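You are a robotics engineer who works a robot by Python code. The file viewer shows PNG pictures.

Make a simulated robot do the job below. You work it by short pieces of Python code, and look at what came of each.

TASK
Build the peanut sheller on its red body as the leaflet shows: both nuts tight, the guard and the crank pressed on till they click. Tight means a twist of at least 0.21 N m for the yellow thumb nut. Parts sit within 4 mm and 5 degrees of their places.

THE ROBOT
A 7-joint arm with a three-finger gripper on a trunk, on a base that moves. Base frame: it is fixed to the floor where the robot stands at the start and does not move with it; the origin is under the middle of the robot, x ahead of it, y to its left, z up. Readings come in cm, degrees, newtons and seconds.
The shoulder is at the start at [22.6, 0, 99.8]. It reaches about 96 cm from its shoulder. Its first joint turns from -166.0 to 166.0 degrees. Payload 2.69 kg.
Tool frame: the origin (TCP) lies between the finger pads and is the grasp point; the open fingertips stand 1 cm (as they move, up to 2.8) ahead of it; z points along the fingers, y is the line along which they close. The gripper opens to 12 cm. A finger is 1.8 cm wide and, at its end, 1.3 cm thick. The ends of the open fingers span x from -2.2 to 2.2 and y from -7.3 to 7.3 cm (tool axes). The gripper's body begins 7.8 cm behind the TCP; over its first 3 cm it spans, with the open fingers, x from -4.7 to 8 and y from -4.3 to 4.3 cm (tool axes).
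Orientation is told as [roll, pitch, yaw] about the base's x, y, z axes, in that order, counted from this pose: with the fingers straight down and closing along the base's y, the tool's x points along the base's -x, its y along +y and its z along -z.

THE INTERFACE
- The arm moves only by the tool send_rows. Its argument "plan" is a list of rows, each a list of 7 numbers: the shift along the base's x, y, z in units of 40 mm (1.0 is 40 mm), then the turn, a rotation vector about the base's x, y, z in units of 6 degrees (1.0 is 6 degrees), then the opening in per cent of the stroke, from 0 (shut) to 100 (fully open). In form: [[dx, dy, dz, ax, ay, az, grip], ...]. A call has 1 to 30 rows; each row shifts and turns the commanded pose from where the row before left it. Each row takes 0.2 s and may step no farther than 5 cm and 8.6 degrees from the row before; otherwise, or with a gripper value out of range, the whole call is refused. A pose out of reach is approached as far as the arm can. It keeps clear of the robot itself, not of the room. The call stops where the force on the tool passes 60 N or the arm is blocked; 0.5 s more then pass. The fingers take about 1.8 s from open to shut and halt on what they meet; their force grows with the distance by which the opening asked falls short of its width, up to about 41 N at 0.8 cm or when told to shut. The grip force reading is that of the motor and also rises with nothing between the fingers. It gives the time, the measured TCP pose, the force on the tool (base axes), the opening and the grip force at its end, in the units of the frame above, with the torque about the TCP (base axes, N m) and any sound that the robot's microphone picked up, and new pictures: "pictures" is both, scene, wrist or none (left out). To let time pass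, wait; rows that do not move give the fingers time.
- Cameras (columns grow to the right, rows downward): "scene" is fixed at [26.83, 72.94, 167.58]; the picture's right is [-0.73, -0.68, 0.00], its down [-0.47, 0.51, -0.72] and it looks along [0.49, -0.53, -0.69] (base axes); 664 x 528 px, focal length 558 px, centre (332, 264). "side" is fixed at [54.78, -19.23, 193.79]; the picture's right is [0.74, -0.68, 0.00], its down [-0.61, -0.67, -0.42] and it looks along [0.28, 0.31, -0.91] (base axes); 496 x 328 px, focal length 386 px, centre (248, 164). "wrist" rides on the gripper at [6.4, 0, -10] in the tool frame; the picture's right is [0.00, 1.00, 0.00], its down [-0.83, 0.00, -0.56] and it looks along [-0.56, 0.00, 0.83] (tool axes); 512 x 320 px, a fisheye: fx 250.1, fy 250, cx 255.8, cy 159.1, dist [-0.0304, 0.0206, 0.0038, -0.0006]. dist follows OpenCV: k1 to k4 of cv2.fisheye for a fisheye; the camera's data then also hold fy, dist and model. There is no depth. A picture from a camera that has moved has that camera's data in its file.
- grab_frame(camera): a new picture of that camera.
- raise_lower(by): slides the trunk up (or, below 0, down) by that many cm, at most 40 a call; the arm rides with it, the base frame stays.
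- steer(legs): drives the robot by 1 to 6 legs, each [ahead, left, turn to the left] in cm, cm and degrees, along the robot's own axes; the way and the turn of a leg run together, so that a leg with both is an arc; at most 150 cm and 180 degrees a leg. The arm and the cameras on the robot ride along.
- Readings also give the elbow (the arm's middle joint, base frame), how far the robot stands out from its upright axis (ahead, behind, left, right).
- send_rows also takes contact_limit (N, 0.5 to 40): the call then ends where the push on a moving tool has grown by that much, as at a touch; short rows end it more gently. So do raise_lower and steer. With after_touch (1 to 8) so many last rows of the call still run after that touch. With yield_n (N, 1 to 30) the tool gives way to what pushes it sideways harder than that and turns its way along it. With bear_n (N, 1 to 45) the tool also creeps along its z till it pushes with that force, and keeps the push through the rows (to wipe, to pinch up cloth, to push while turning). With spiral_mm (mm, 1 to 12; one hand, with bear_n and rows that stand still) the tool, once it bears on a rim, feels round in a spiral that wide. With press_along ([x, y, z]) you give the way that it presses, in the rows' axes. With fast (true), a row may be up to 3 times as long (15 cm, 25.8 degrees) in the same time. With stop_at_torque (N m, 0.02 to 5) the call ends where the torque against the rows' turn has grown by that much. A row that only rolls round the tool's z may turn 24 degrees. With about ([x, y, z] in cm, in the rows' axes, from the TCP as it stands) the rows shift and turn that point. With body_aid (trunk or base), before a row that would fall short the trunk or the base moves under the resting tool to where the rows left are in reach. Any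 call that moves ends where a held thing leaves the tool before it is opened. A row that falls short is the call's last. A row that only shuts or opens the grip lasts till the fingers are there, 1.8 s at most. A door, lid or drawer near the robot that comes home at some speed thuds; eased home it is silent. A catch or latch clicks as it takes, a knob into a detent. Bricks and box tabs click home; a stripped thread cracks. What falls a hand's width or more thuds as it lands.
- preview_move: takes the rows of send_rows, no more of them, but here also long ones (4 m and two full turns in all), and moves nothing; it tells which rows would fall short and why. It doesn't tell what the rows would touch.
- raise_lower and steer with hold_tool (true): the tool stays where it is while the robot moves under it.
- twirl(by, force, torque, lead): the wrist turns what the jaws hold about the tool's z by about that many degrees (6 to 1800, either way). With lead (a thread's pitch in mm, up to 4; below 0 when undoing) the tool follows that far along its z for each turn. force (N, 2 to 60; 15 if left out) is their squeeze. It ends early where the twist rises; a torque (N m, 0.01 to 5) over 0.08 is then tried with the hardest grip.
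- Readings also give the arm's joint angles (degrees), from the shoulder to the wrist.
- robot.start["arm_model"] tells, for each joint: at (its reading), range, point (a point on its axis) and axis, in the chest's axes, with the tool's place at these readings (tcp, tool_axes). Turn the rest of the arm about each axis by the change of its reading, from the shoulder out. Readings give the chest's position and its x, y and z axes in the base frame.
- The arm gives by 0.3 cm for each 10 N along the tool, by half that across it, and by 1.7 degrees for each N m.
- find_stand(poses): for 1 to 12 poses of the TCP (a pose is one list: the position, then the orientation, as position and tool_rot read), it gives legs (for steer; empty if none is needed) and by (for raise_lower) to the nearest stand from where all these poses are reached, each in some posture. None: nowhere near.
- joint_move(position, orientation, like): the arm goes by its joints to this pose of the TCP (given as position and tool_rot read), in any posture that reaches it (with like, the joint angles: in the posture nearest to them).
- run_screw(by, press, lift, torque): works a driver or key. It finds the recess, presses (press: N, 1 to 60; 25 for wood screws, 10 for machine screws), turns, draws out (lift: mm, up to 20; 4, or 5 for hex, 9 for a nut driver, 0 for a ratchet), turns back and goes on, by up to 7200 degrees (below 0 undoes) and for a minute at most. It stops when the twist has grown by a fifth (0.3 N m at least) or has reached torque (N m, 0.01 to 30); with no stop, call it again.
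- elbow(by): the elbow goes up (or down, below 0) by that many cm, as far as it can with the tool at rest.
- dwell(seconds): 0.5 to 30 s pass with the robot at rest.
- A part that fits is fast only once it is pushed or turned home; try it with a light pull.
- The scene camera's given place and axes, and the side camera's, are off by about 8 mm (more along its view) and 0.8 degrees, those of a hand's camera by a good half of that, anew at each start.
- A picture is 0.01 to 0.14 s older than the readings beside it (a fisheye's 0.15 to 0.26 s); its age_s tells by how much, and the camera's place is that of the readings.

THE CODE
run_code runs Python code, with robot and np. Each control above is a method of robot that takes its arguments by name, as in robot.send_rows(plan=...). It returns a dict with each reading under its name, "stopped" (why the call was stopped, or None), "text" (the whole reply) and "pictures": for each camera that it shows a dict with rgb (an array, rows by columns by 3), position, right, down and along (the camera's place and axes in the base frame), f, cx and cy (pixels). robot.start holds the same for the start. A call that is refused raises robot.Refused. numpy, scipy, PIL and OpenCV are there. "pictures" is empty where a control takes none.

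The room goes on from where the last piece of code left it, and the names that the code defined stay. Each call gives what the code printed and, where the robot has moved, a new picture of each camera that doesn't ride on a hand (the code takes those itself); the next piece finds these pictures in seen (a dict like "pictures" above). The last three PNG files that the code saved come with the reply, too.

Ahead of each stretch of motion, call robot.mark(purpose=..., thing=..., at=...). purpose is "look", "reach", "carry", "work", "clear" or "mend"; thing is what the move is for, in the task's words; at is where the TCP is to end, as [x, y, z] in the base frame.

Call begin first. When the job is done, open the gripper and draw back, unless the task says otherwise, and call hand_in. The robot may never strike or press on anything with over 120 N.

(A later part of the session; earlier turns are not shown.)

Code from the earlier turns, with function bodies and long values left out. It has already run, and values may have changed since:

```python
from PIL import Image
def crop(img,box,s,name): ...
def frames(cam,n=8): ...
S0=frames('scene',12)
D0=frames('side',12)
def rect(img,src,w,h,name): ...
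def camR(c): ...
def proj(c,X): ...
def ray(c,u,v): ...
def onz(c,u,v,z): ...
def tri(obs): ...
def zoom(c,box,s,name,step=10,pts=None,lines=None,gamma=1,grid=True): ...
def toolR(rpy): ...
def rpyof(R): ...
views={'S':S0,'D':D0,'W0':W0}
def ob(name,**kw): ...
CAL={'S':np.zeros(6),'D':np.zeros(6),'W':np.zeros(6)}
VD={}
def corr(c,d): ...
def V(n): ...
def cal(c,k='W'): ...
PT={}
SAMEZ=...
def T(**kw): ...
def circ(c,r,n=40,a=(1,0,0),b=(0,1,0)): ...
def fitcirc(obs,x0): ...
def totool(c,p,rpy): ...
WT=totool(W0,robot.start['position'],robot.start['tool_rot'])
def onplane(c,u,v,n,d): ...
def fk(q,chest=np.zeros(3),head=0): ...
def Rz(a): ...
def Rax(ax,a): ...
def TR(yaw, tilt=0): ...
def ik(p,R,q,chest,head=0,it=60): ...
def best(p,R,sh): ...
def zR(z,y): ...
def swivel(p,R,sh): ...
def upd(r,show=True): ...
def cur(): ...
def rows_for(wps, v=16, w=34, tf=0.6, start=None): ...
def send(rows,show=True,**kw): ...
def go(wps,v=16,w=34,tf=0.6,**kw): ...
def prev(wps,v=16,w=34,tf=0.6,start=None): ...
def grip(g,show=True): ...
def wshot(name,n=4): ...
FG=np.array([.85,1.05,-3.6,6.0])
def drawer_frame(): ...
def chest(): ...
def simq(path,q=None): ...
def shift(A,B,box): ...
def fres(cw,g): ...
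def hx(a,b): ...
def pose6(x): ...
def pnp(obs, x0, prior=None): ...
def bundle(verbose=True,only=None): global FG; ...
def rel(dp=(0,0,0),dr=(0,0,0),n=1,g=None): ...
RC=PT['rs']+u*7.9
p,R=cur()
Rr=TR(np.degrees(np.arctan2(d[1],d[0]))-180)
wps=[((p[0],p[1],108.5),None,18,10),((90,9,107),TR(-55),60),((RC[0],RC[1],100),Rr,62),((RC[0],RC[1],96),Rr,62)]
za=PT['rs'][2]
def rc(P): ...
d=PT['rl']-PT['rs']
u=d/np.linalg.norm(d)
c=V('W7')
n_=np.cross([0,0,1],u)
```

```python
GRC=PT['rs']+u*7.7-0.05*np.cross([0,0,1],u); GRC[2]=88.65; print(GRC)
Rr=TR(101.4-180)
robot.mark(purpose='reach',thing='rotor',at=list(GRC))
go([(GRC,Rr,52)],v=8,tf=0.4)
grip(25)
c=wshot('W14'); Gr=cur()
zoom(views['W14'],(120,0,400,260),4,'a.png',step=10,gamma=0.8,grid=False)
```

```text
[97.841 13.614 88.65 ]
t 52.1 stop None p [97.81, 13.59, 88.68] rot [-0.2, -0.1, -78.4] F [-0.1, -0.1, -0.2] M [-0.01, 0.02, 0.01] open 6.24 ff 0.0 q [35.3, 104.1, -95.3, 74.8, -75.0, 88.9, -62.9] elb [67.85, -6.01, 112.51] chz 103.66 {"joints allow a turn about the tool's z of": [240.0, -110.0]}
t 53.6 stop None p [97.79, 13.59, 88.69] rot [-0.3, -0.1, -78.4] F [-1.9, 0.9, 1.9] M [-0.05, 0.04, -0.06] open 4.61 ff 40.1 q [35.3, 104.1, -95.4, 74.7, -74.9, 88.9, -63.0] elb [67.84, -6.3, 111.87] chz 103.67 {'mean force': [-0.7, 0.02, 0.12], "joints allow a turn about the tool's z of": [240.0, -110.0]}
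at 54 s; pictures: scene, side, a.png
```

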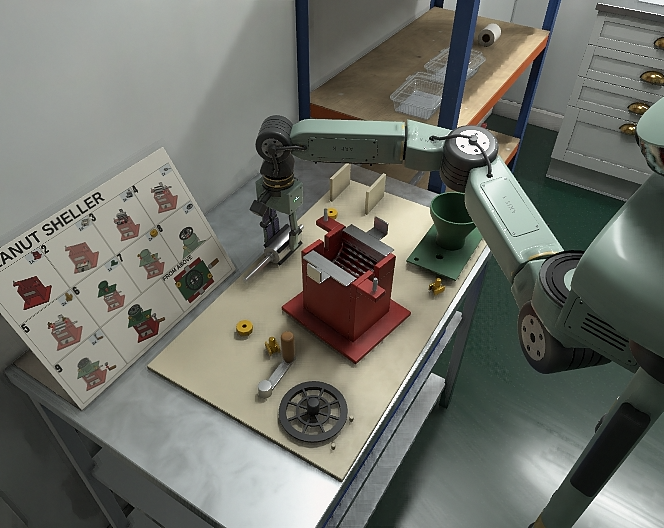

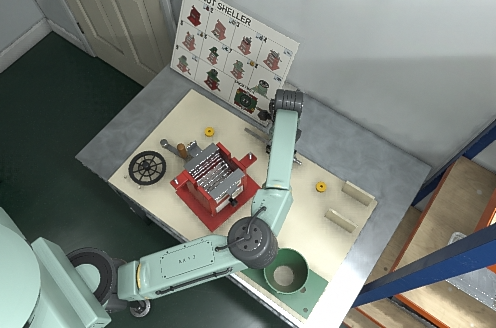

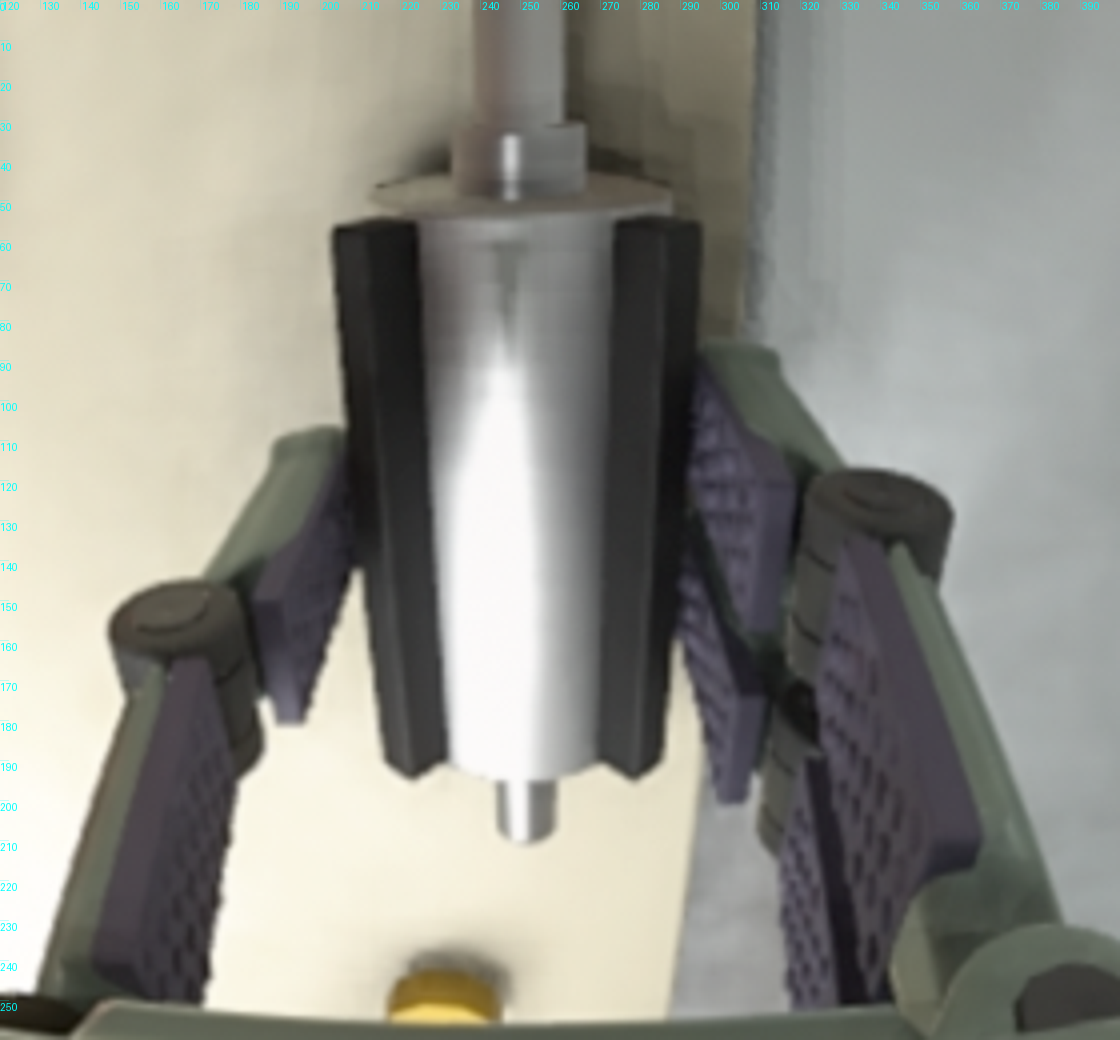

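```python
p,R=cur(); Rq=TR(-179.7)
wps=[((p[0],p[1],94),Rr,None,10),((95,14,109.5),TR(-105)),((75.85,17.4,110.5),Rq),((75.85,17.4,104.5),Rq,None,9)]
prev(wps)
robot.mark(purpose='carry',thing='rotor',at=[75.83,17.4,100.15])
go(wps,v=15,w=34)
c=wshot('W15'); zoom(c,(100,0,400,260),4.5,'a.png',step=10,pts=list(PT.values()),grid=False,gamma=0.8)
```

```text
25 rows: every row is in reach
t 59.2 stop None p [76.03, 17.31, 104.4] rot [0.3, 0.0, -179.9] F [-1.2, -0.2, -5.4] M [0.01, 0.03, -0.01] open 4.61 ff 40.9 q [54.4, 114.6, -67.5, 111.6, -58.5, 100.1, 64.9] elb [58.41, -13.19, 119.94] chz 103.76 {"joints allow a turn about the tool's z of": [110.0, -240.0]}
at 59 s; pictures: scene, side, a.png
```

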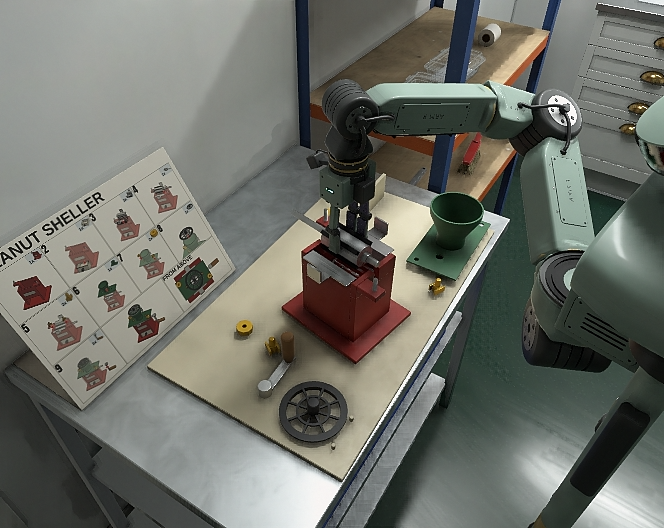

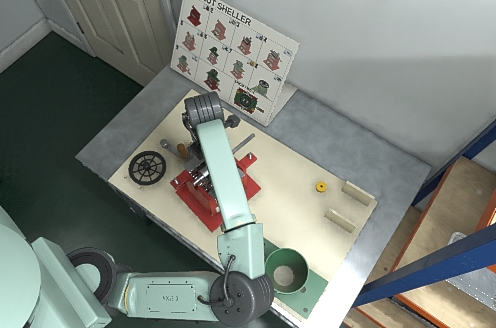

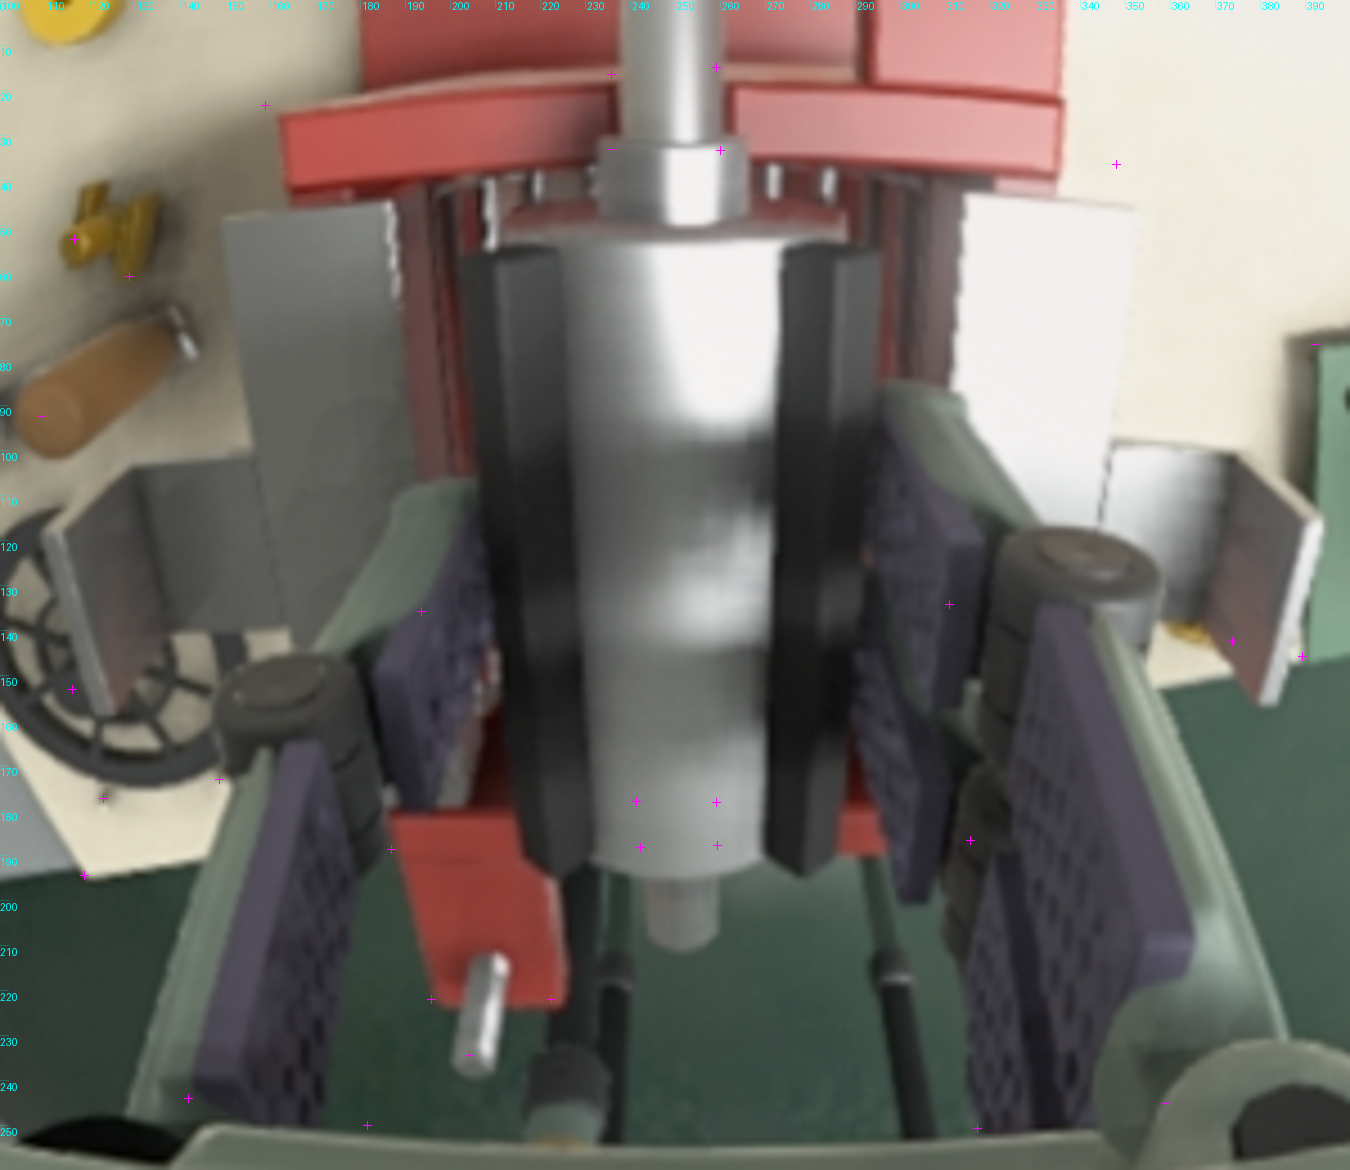

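```python
zoom(views['W15'],(150,0,350,65),7,'a.png',gamma=0.9)
zoom(views['W15'],(175,165,315,245),10,'b.png',gamma=0.8)
S8=frames('scene',8); zoom(S8,(290,205,400,300),11,'c.png',gamma=0.8)
```

```text
at 59 s; pictures: a.png, b.png, c.png
```

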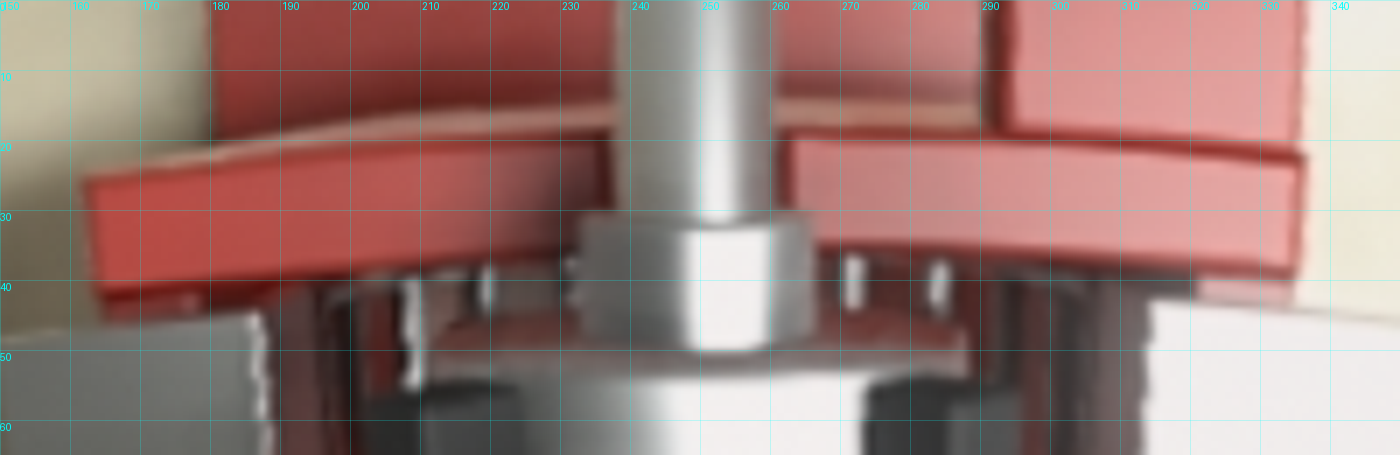

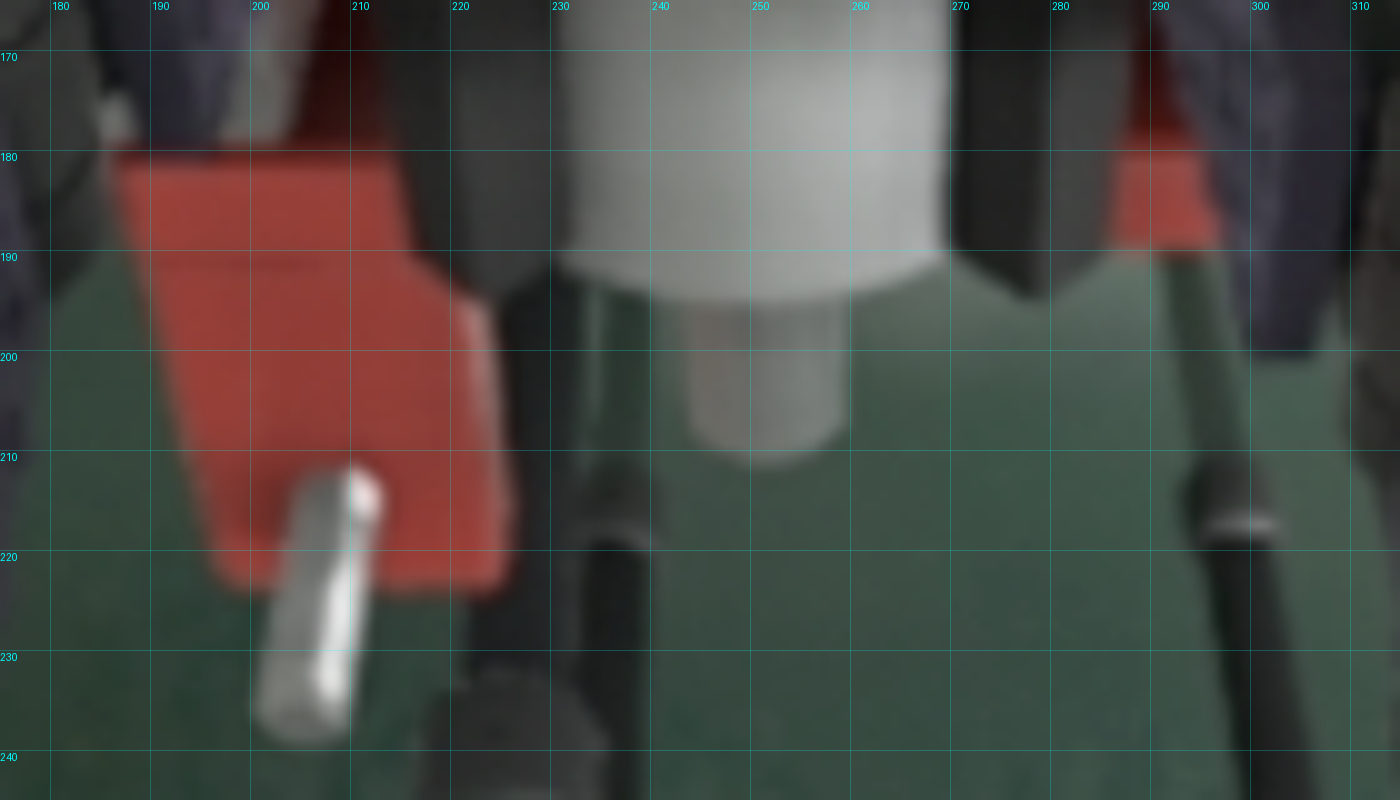

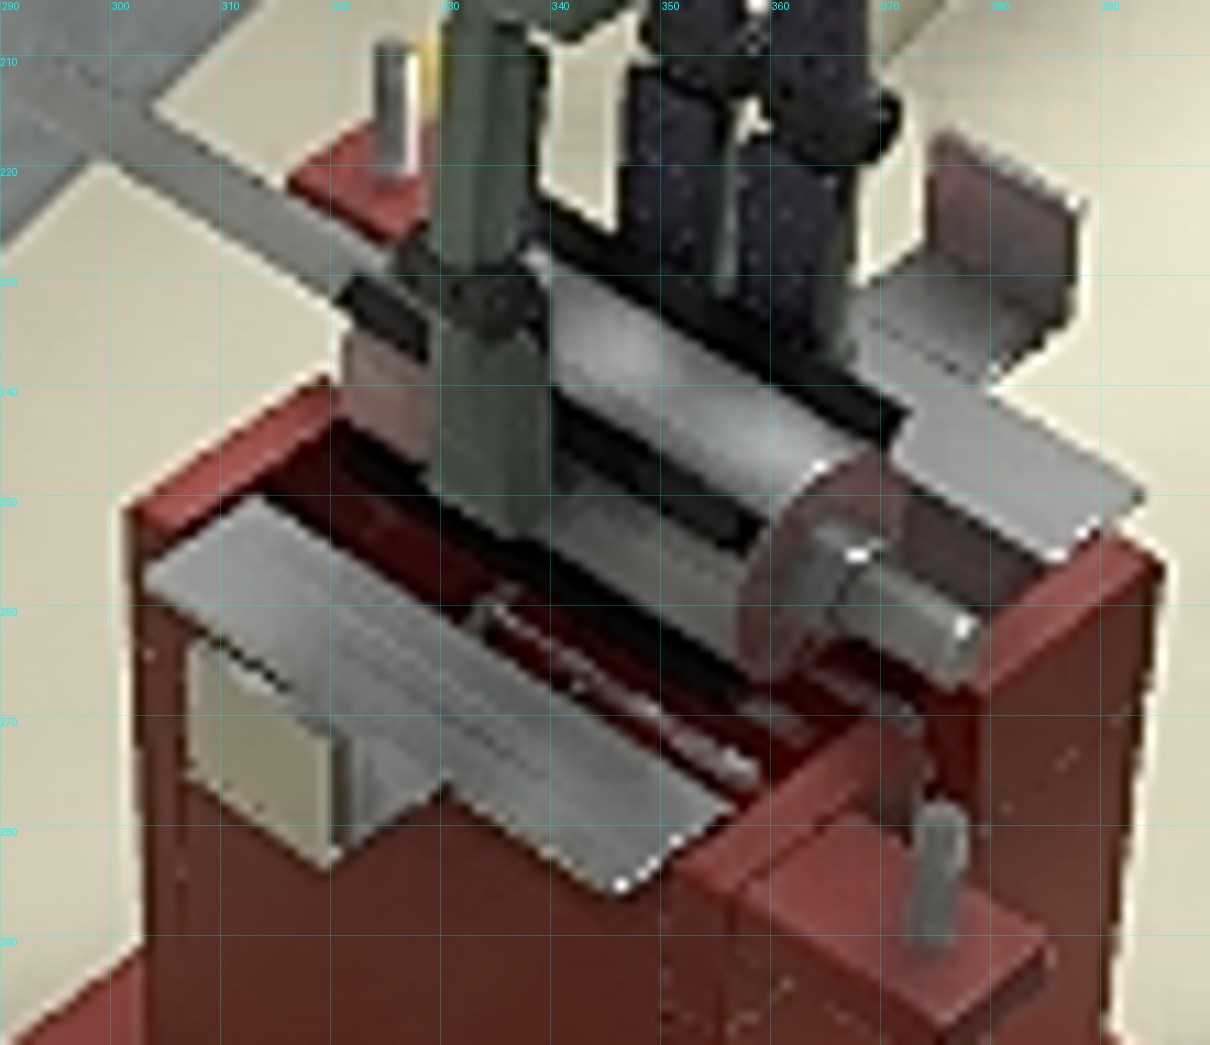

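```python
for n,p_ in dict(Tpp=(162.3,25.7),sFo2=(235,19),sFo1=(262.8,19.3),earN1=(197.3,223.7),earN2=(225,224),studN=(205.2,236.3),Tmp=(189,191),cap1=(116.5,55),handle=(110.5,93),mat=(119.5,195.5),H1=(392.5,77)).items(): ob(n,W15=p_)
ob('Tpm',W15=(336,22.7),D=(246.2,168.5),W1=(305,152.7)); SAMEZ[1].append('Tpm')
bundle(only=SAMEZ[1]+['studN','studF','cap1','handle'])
c=V('W15'); p,R=cur()
for za in(101.0,101.2):
    print(za,'collar far',onz(c,249.5,30.5,za),'shaft',onz(c,249.2,3,za),'short end',onz(c,251.6,207.5,za),'w',np.linalg.norm(onz(c,237.7,10,za)-onz(c,260.7,10,za)))
    print(' scene short end',onz(V('S'),377,264.5,za),'collar',onz(V('S'),367.7,259,za))
print(tri([(c,251.6,207.5),(V('S'),377,264.5)]))
print('inner faces',onz(c,200,38.3,99.35),onz(c,285,35.3,99.35),onz(c,200,181,99.35),onz(c,290,179.7,99.35))
print('screen',[onz(c,*q,99.25) for q in[(150,48.5),(187,44.5),(314,43),(352.5,46.5)]])
```

```text
W [ 0.423  0.539 -0.448 -0.274  0.107  0.4  ] camera in tool [  6.183   0.185 -10.603] rms 0.75 last view W15 [-0.048 -0.04  -0.048  0.118 -0.061  0.092]
Tpp [81.99 22.89 99.46] {'W12': [-1.0, -0.0]}
Tmm [68.89 11.85 99.44] {}
Tmp [68.74 22.69 99.52] {}
studF [ 84.91  13.48 102.15] {'W1': [0.1, 1.0]}
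studN [ 65.96  21.25 102.16] {'W1': [1.0, -0.4]}
handle [74.96 33.74 90.27] {'S': [-0.5, 1.3], 'W2': [0.5, 1.6]}
cap1 [78.94 34.03 86.65] {'W2': [-0.5, -1.7]}
sNo1 [68.88 16.6  99.46] {}
sNi1 [69.87 16.63 99.46] {}
sNo2 [68.82 18.   99.45] {}
sNi2 [69.91 18.04 99.44] {}
sFo2 [82.03 18.21 99.42] {'W11': [1.2, 0.1], 'W15': [0.9, -0.1]}
sFi2 [80.95 18.14 99.43] {'W1': [1.2, 0.1]}
sFo1 [82.01 16.65 99.51] {'W12': [-0.4, -0.9]}
sFi1 [80.91 16.67 99.45] {}
Tpm [82.08 12.02 99.45] {}
101.0 collar far [ 81.391  17.382 101.   ] shaft [ 82.973  17.392 101.   ] short end [ 68.307  17.36  101.   ] w 1.2313032883981476
 scene short end [ 68.796  17.358 101.   ] collar [ 70.885  17.423 101.   ]
101.2 collar far [ 81.406  17.379 101.2  ] shaft [ 82.966  17.389 101.2  ] short end [ 68.508  17.357 101.2  ] w 1.2138407808142424
 scene short end [ 68.669  17.529 101.2  ] collar [ 70.752  17.593 101.2  ]
(array([ 68.628,  17.442, 101.239]), [array([-1.1, -0.7]), array([ 0.5, -0.3])])
inner faces [80.896 20.481 99.35 ] [80.992 15.227 99.35 ] [69.688 21.602 99.35 ] [69.791 14.225 99.35 ]
screen [array([80.558, 23.954, 99.25 ]), array([80.546, 21.373, 99.25 ]), array([80.585, 13.344, 99.25 ]), array([80.609, 10.694, 99.25 ])]
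at 59 s; pictures: none, as the robot has not moved
```

```python
robot.mark(purpose='carry',thing='rotor',at=[75.4,17.3,100.1])
r=send(rel((-0.63,0,-0.4),(0,0,0.3),2)+rel((0,0,-4.5),n=10),contact_limit=6)
c=wshot('W16'); zoom(c,(100,0,400,260),4.5,'a.png',step=10,pts=list(PT.values()),grid=False,gamma=0.8)
```

```text
t 62.2 stop stopped in row 12: the force on the tool changed by as much as was asked; the commanded pose now lies on the row's line, as far along as the tool got p [75.47, 17.23, 100.38] rot [0.3, 0.1, -179.9] F [-0.6, 0.1, -5.1] M [-0.02, 0.04, 0.04] open 4.61 ff 40.8 q [55.1, 111.7, -70.1, 116.6, -61.7, 97.0, 66.9] elb [58.79, -13.9, 117.87] chz 103.44 {"joints allow a turn about the tool's z of": [110.0, -240.0], 'stopped in row 12': "the force on the tool changed by as much as was asked; the commanded pose now lies on the row's line, as far along as the tool got"}
at 62 s; pictures: scene, side, a.png
```

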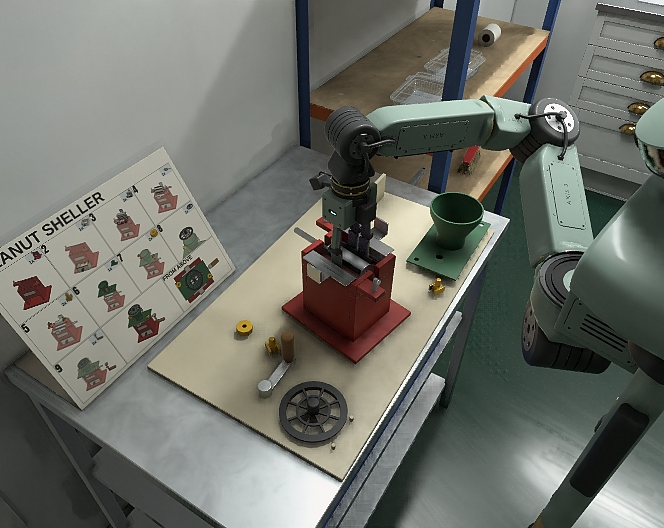

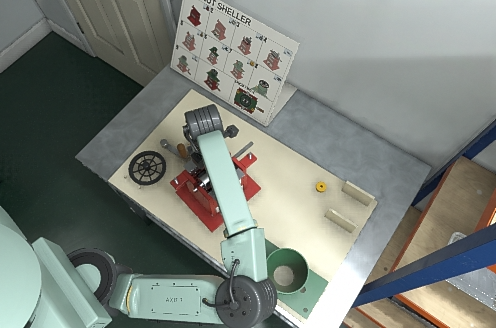

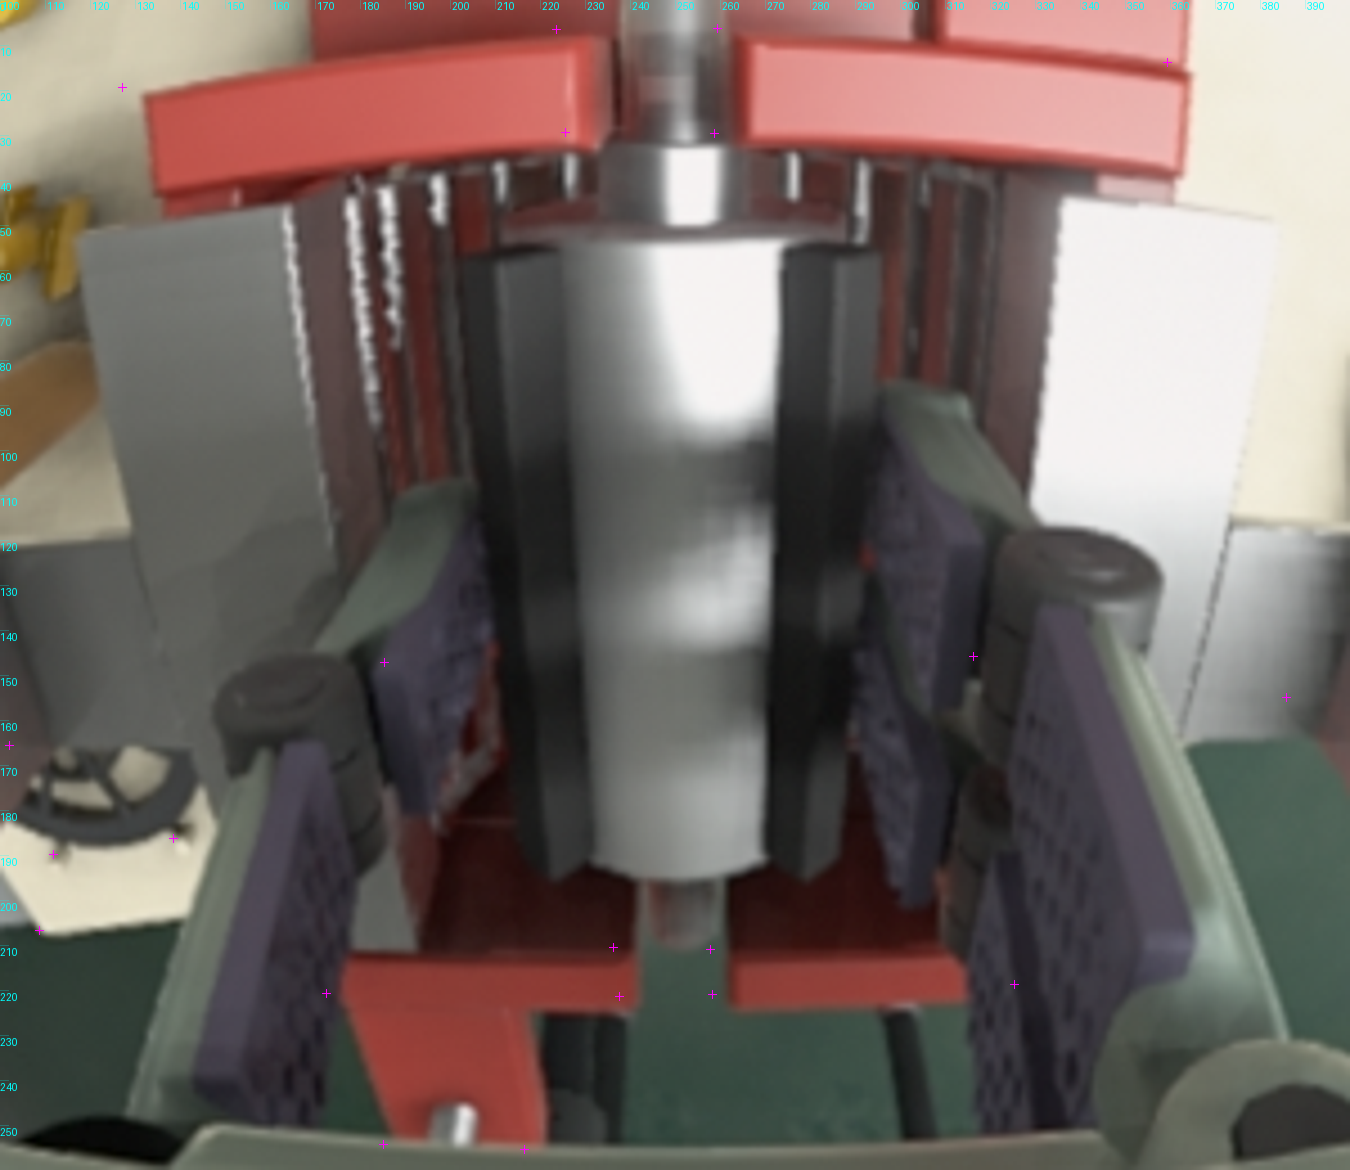

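```python
zoom(views['W6'],(92,150,148,212),16,'a.png',step=5,gamma=0.8)
a=[(views['W2'],(130,135,175,180)),(views['W15'],(105,30,150,75)),(views['W1'],(198,0,238,40)),(views['W0'],(268,85,308,125))]
im=Image.new('RGB',(1440,1440))
for i,(v,b) in enumerate(a):
    zoom(v,b,720/(b[2]-b[0]),'t.png',step=5,gamma=0.8); im.paste(Image.open('t.png'),(720*(i%2),720*(i//2)))
import os; os.remove('t.png'); im.save('b.png')
zoom(S0,(422,270,454,302),25,'c.png',step=5,gamma=0.8)
```

```text
at 62 s; pictures: a.png, b.png, c.png
```

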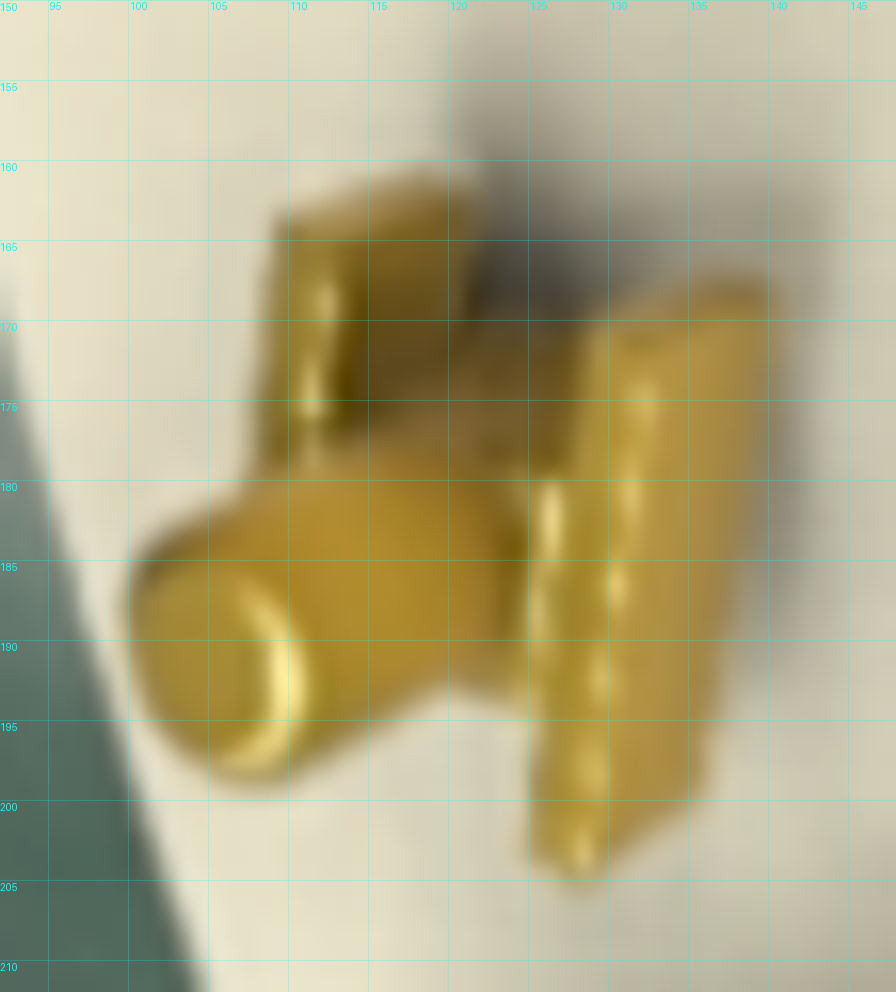

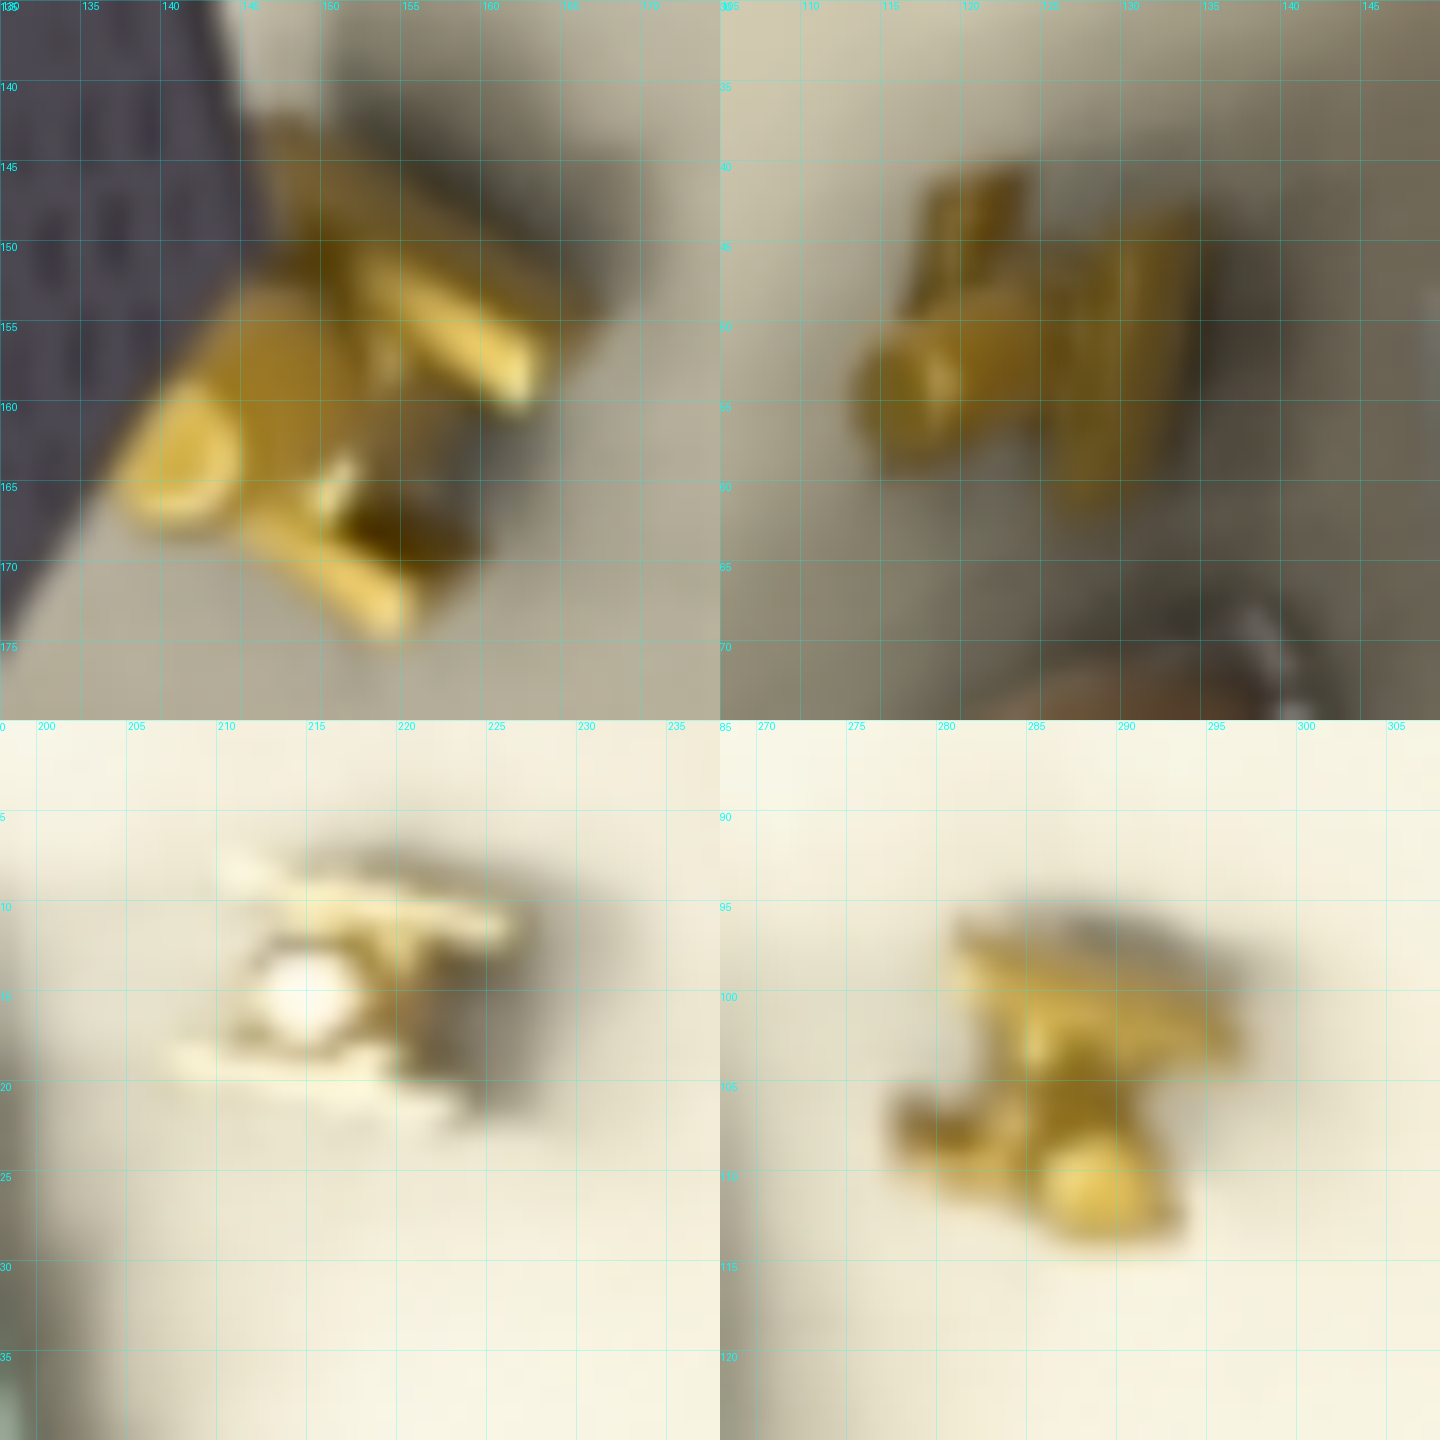

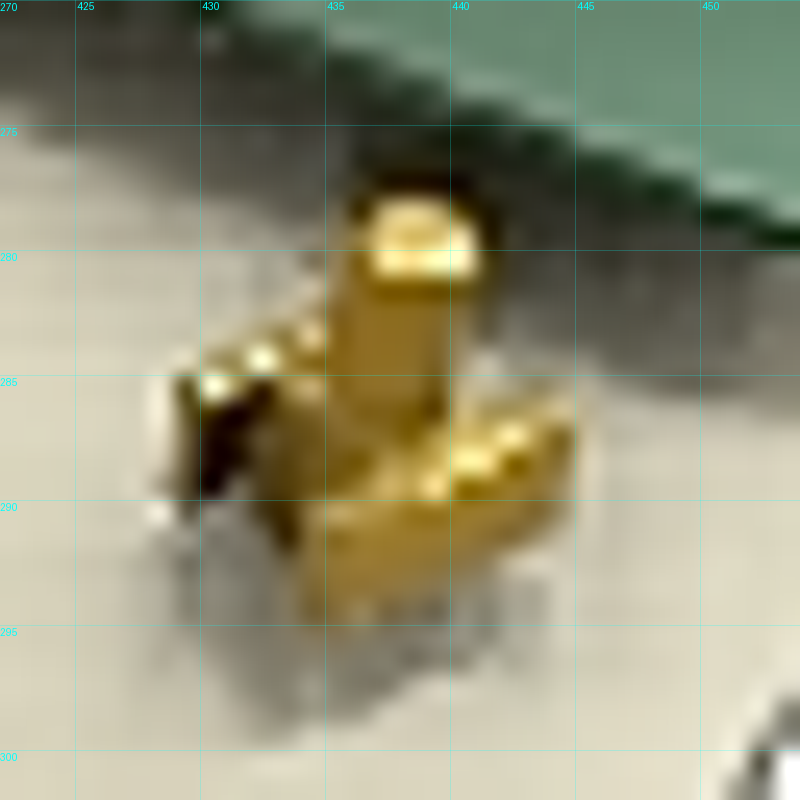

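```python
print(T(W6=(130.5,170.5),W1=(223.3,21.5),S=(429.7,285.3)),T(W6=(111,163.7),W1=(226,11.5),S=(435,290.7)),T(W6=(127,204),W1=(207.5,19)))
zc=84.85
def hd(a,b): return np.degrees(np.arctan2(*(b-a)[[1,0]])),np.linalg.norm(b-a)
c=V('W6'); a,b,e=[onz(c,*q,zc) for q in[(127,204),(130.5,170.5),(111,163.7)]]; print(hd(a,b),hd(b,e))
c=V('W1'); a,b,e,f=[onz(c,*q,zc) for q in[(210.5,8),(226,11.5),(207.5,19),(223.5,21.5)]]; print(hd(a,b),hd(e,f))
c=V('W15'); a,b,e=[onz(c,*q,zc) for q in[(127,62),(129.7,43.5),(118.7,41.5)]]; print('cap1',hd(a,b),hd(b,e))
c=V('W2'); a,b,e,f=[onz(c,*q,zc) for q in[(153.5,152.3),(162.5,159),(146,167.5),(154.7,173.5)]]; print('cap1',hd(a,b),hd(e,f),hd(b,f))
print(PT['cap1'],PT['cap2'])
```

```text
(array([67.05,  0.83, 84.89]), [[-0.4, 0.5], [0.1, 0.2], [-0.1, 0.1]]) (array([65.39,  1.28, 84.83]), [[-0.2, 0.5], [0.1, -0.0], [-0.1, 0.1]]) (array([66.44, -1.66, 84.82]), [[0.2, 0.3], [0.1, -0.1]])
(np.float64(75.93753805499047), np.float64(2.5523580378361594)) (np.float64(164.27083223316393), np.float64(1.7085986524688992))
(np.float64(73.17571179762832), np.float64(2.517679783787754)) (np.float64(77.2218008883198), np.float64(2.5825044530063312))
cap1 (np.float64(-18.02362226442855), np.float64(2.5528366250719987)) (np.float64(71.54015033731952), np.float64(1.701824527755019))
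cap1 (np.float64(-25.145188727321866), np.float64(1.1149323795296606)) (np.float64(-22.524264857665337), np.float64(1.0740004756344983)) (np.float64(-113.25204742607194), np.float64(1.6912141307221937))
[78.939 34.033 86.649] [65.898 -0.225 86.636]
at 62 s; pictures: none, as the robot has not moved
```

```python
robot.mark(purpose='clear',thing='rotor',at=[75.4,17.3,107])
grip(42.5)
p,R=cur(); Rc=TR(-194.3); C2=PT['cap2'].copy()
wps=[((p[0],p[1],105),None,42.5,8),((74.5,16,108),None,42.5),((66.5,1.5,107),Rc,28),((C2[0],C2[1],101),Rc,28),((C2[0],C2[1],92),Rc,28,12)]
prev(wps)
robot.mark(purpose='reach',thing='bearing cap',at=[C2[0],C2[1],88])
go(wps)
c=wshot('W17'); zoom(c,(0,0,512,320),2.8,'a.png',step=20,pts=list(PT.values()),grid=False)
zoom(c,(215,55,295,135),12,'b.png',step=5,gamma=0.8)
```

```text
t 62.7 stop None p [75.42, 17.21, 100.41] rot [0.3, 0.0, -179.2] F [-1.4, 0.0, 0.5] M [0.0, 0.0, 0.04] open 5.07 ff 0.1 q [55.2, 111.6, -70.1, 116.6, -61.7, 97.0, 66.4] elb [58.82, -13.89, 117.91] chz 103.46 {'mean force': [0.15, 0.5, -1.64], "joints allow a turn about the tool's z of": [110.0, -240.0]}
18 rows: every row is in reach
t 66.8 stop None p [65.9, -0.08, 91.9] rot [-0.1, 0.0, 165.3] F [-0.4, 0.1, -0.6] M [0.04, 0.02, 0.01] open 3.4 ff 0.0 q [92.7, 102.3, -71.8, 136.8, -68.3, 93.0, 61.5] elb [38.69, -24.09, 112.08] chz 103.52 {"joints allow a turn about the tool's z of": [60.0, -240.0]}
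at 67 s; pictures: scene, side, a.png, b.png
```

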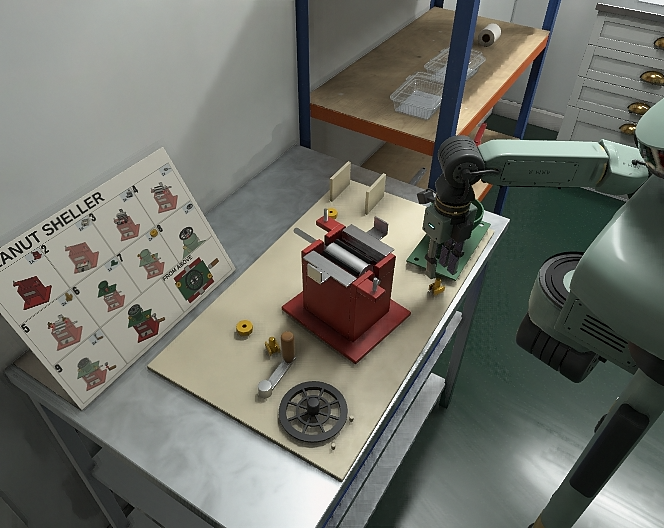

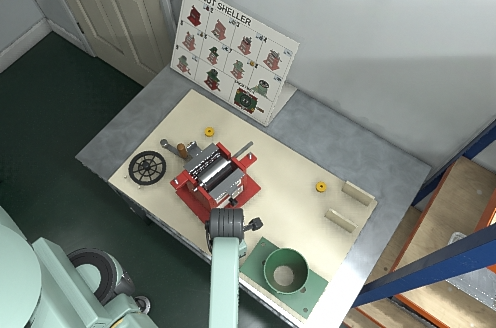

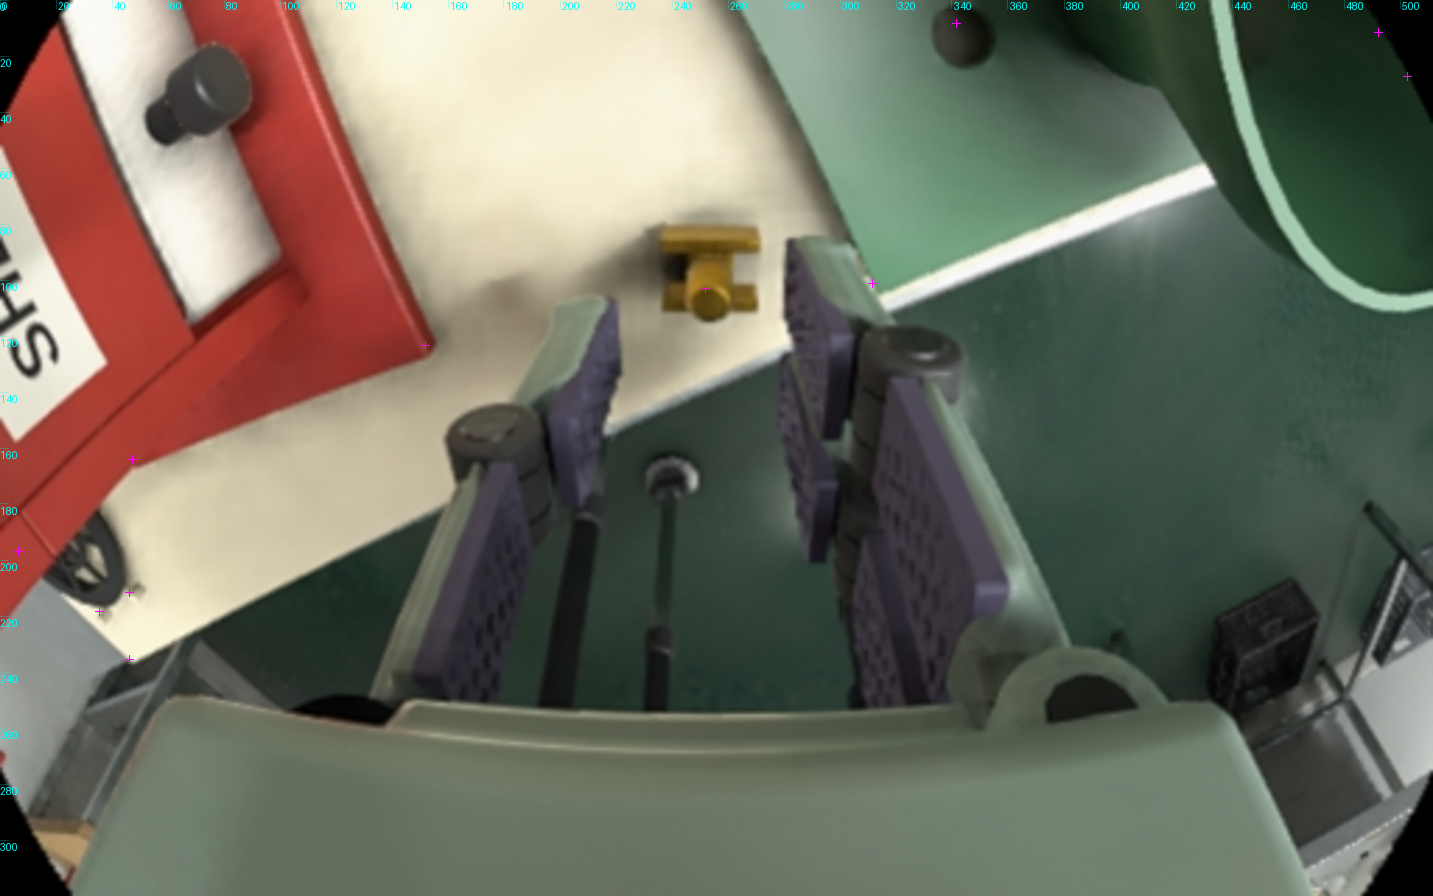

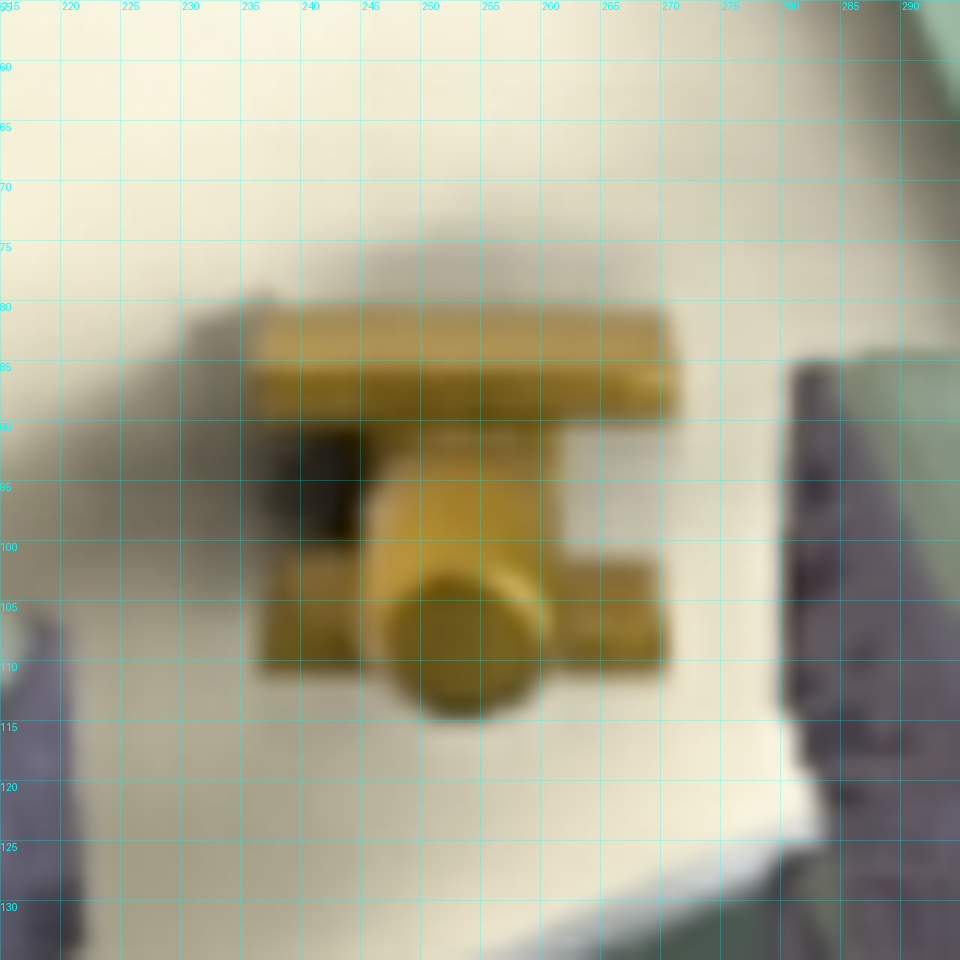

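```python
for n,p_ in dict(cap2=(253.5,108),Bmm=(153,127.3),hc=(344.3,13.7),mat=(47.5,237.5)).items(): ob(n,W17=p_)
for n,p_ in dict(Tpp=(132,21.3),sFo2=(229,8.3),sFi2=(230.5,31.5),sFo1=(265.3,8.5),sFi1=(265.3,31),Tpm=(364.3,16.3),sNi2=(240.3,212),sNo2=(241.3,224.5),sNi1=(262.7,212),sNo1=(262.7,224.5),Tmp=(178,223.5),mat=(110,207.5)).items(): ob(n,W16=p_)
bundle(only=['cap2','cap1','Bmm','hc','mat']+SAMEZ[1])
for k,v in VD.items(): print(k,v)
print(fres(CAL['W'],FG),FG)
CT=cal(WT)
def intool(u,v,z): return onplane(cal(WT),u,v,[0,0,1],z)
p,R=cur(); zt=p[2]-PT['cap2'][2]
print(zt,intool(253.5,108,zt),[intool(*q,zt+1.8) for q in[(236,86),(272,86),(236.5,111.3),(271,111.3),(236,90),(272,90)]])
```

```text
W [ 0.41   0.541 -0.487 -0.26   0.089  0.41 ] camera in tool [  6.203   0.172 -10.636] rms 0.79 last view W17 [-0.042 -0.169 -0.007  0.324 -0.119 -0.058]
Bmm [65.61  8.83 84.17] {'W0': [1.2, 0.7]}
Tpp [81.94 22.85 99.52] {'W12': [-1.1, -0.1]}
Tmm [68.85 11.83 99.5 ] {}
Tmp [68.71 22.63 99.61] {'W16': [-1.2, -0.2]}
hc [70.83 -8.09 84.7 ] {}
mat [52.33 43.45 83.01] {}
cap2 [65.85 -0.23 86.68] {}
cap1 [78.9  34.01 86.69] {'W2': [-0.6, -1.7]}
sNo1 [68.83 16.56 99.56] {'W16': [-0.0, -1.0]}
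sNi1 [69.85 16.6  99.5 ] {}
sNo2 [68.77 17.99 99.53] {}
sNi2 [69.88 18.04 99.48] {}
sFo2 [82.   18.2  99.47] {'W11': [1.3, 0.2]}
sFi2 [80.92 18.15 99.48] {'W1': [1.4, 0.1]}
sFo1 [81.97 16.63 99.56] {'W12': [-0.4, -0.9]}
sFi1 [80.91 16.63 99.5 ] {}
Tpm [82.05 12.02 99.5 ] {}
W0 [ 0.007  0.064  0.076 -0.155  0.151  0.082]
W1 [-0.015  0.048 -0.098 -0.127 -0.102 -0.014]
W2 [-0.     0.009 -0.013  0.121 -0.064 -0.032]
W3 [-0.028  0.085  0.024 -0.136 -0.033 -0.157]
W4 [-0.037  0.049 -0.114 -0.249 -0.103  0.06 ]
W5 [0.019 0.001 0.047 0.013 0.009 0.124]
W6 [-0.028  0.     0.118  0.022 -0.071  0.092]
W8 [ 0.018  0.009 -0.037  0.012  0.04   0.031]
W7 [-0.108 -0.066 -0.074  0.003 -0.023 -0.123]
W11 [-0.182 -0.058 -0.028 -0.361 -0.302 -0.188]
W12 [-0.005  0.     0.111  0.036 -0.098 -0.117]
W13 [-0.013 -0.024 -0.014  0.088 -0.127  0.171]
W15 [-0.018 -0.006 -0.026  0.052 -0.025  0.07 ]
W16 [-0.192 -0.044  0.021  0.096 -0.16   0.027]
W17 [-0.042 -0.169 -0.007  0.324 -0.119 -0.058]
[ 0.453 -0.781 -0.049 -1.353  1.647 -0.518  2.093  0.16   1.113  0.038  1.582 -0.975  2.753  0.581  0.91   0.743 -0.582 -0.877 -2.461  0.82   0.105
  1.596  1.017  0.041  1.018  0.13   0.596 -0.125  1.374 -0.317  3.97   0.095 -1.576  0.65  -1.799  0.295 -0.625 -0.397  0.902] [ 0.839  0.94  -3.752  6.045]
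5.216249899288087 [-0.287  0.134  5.216] [array([ 0.756, -1.143,  7.016]), array([0.745, 1.489, 7.016]), array([-1.285, -1.17 ,  7.016]), array([-1.298,  1.466,  7.016]), array([ 0.442, -1.152,  7.016]), array([0.431, 1.497, 7.016])]
at 67 s; pictures: none, as the robot has not moved
```

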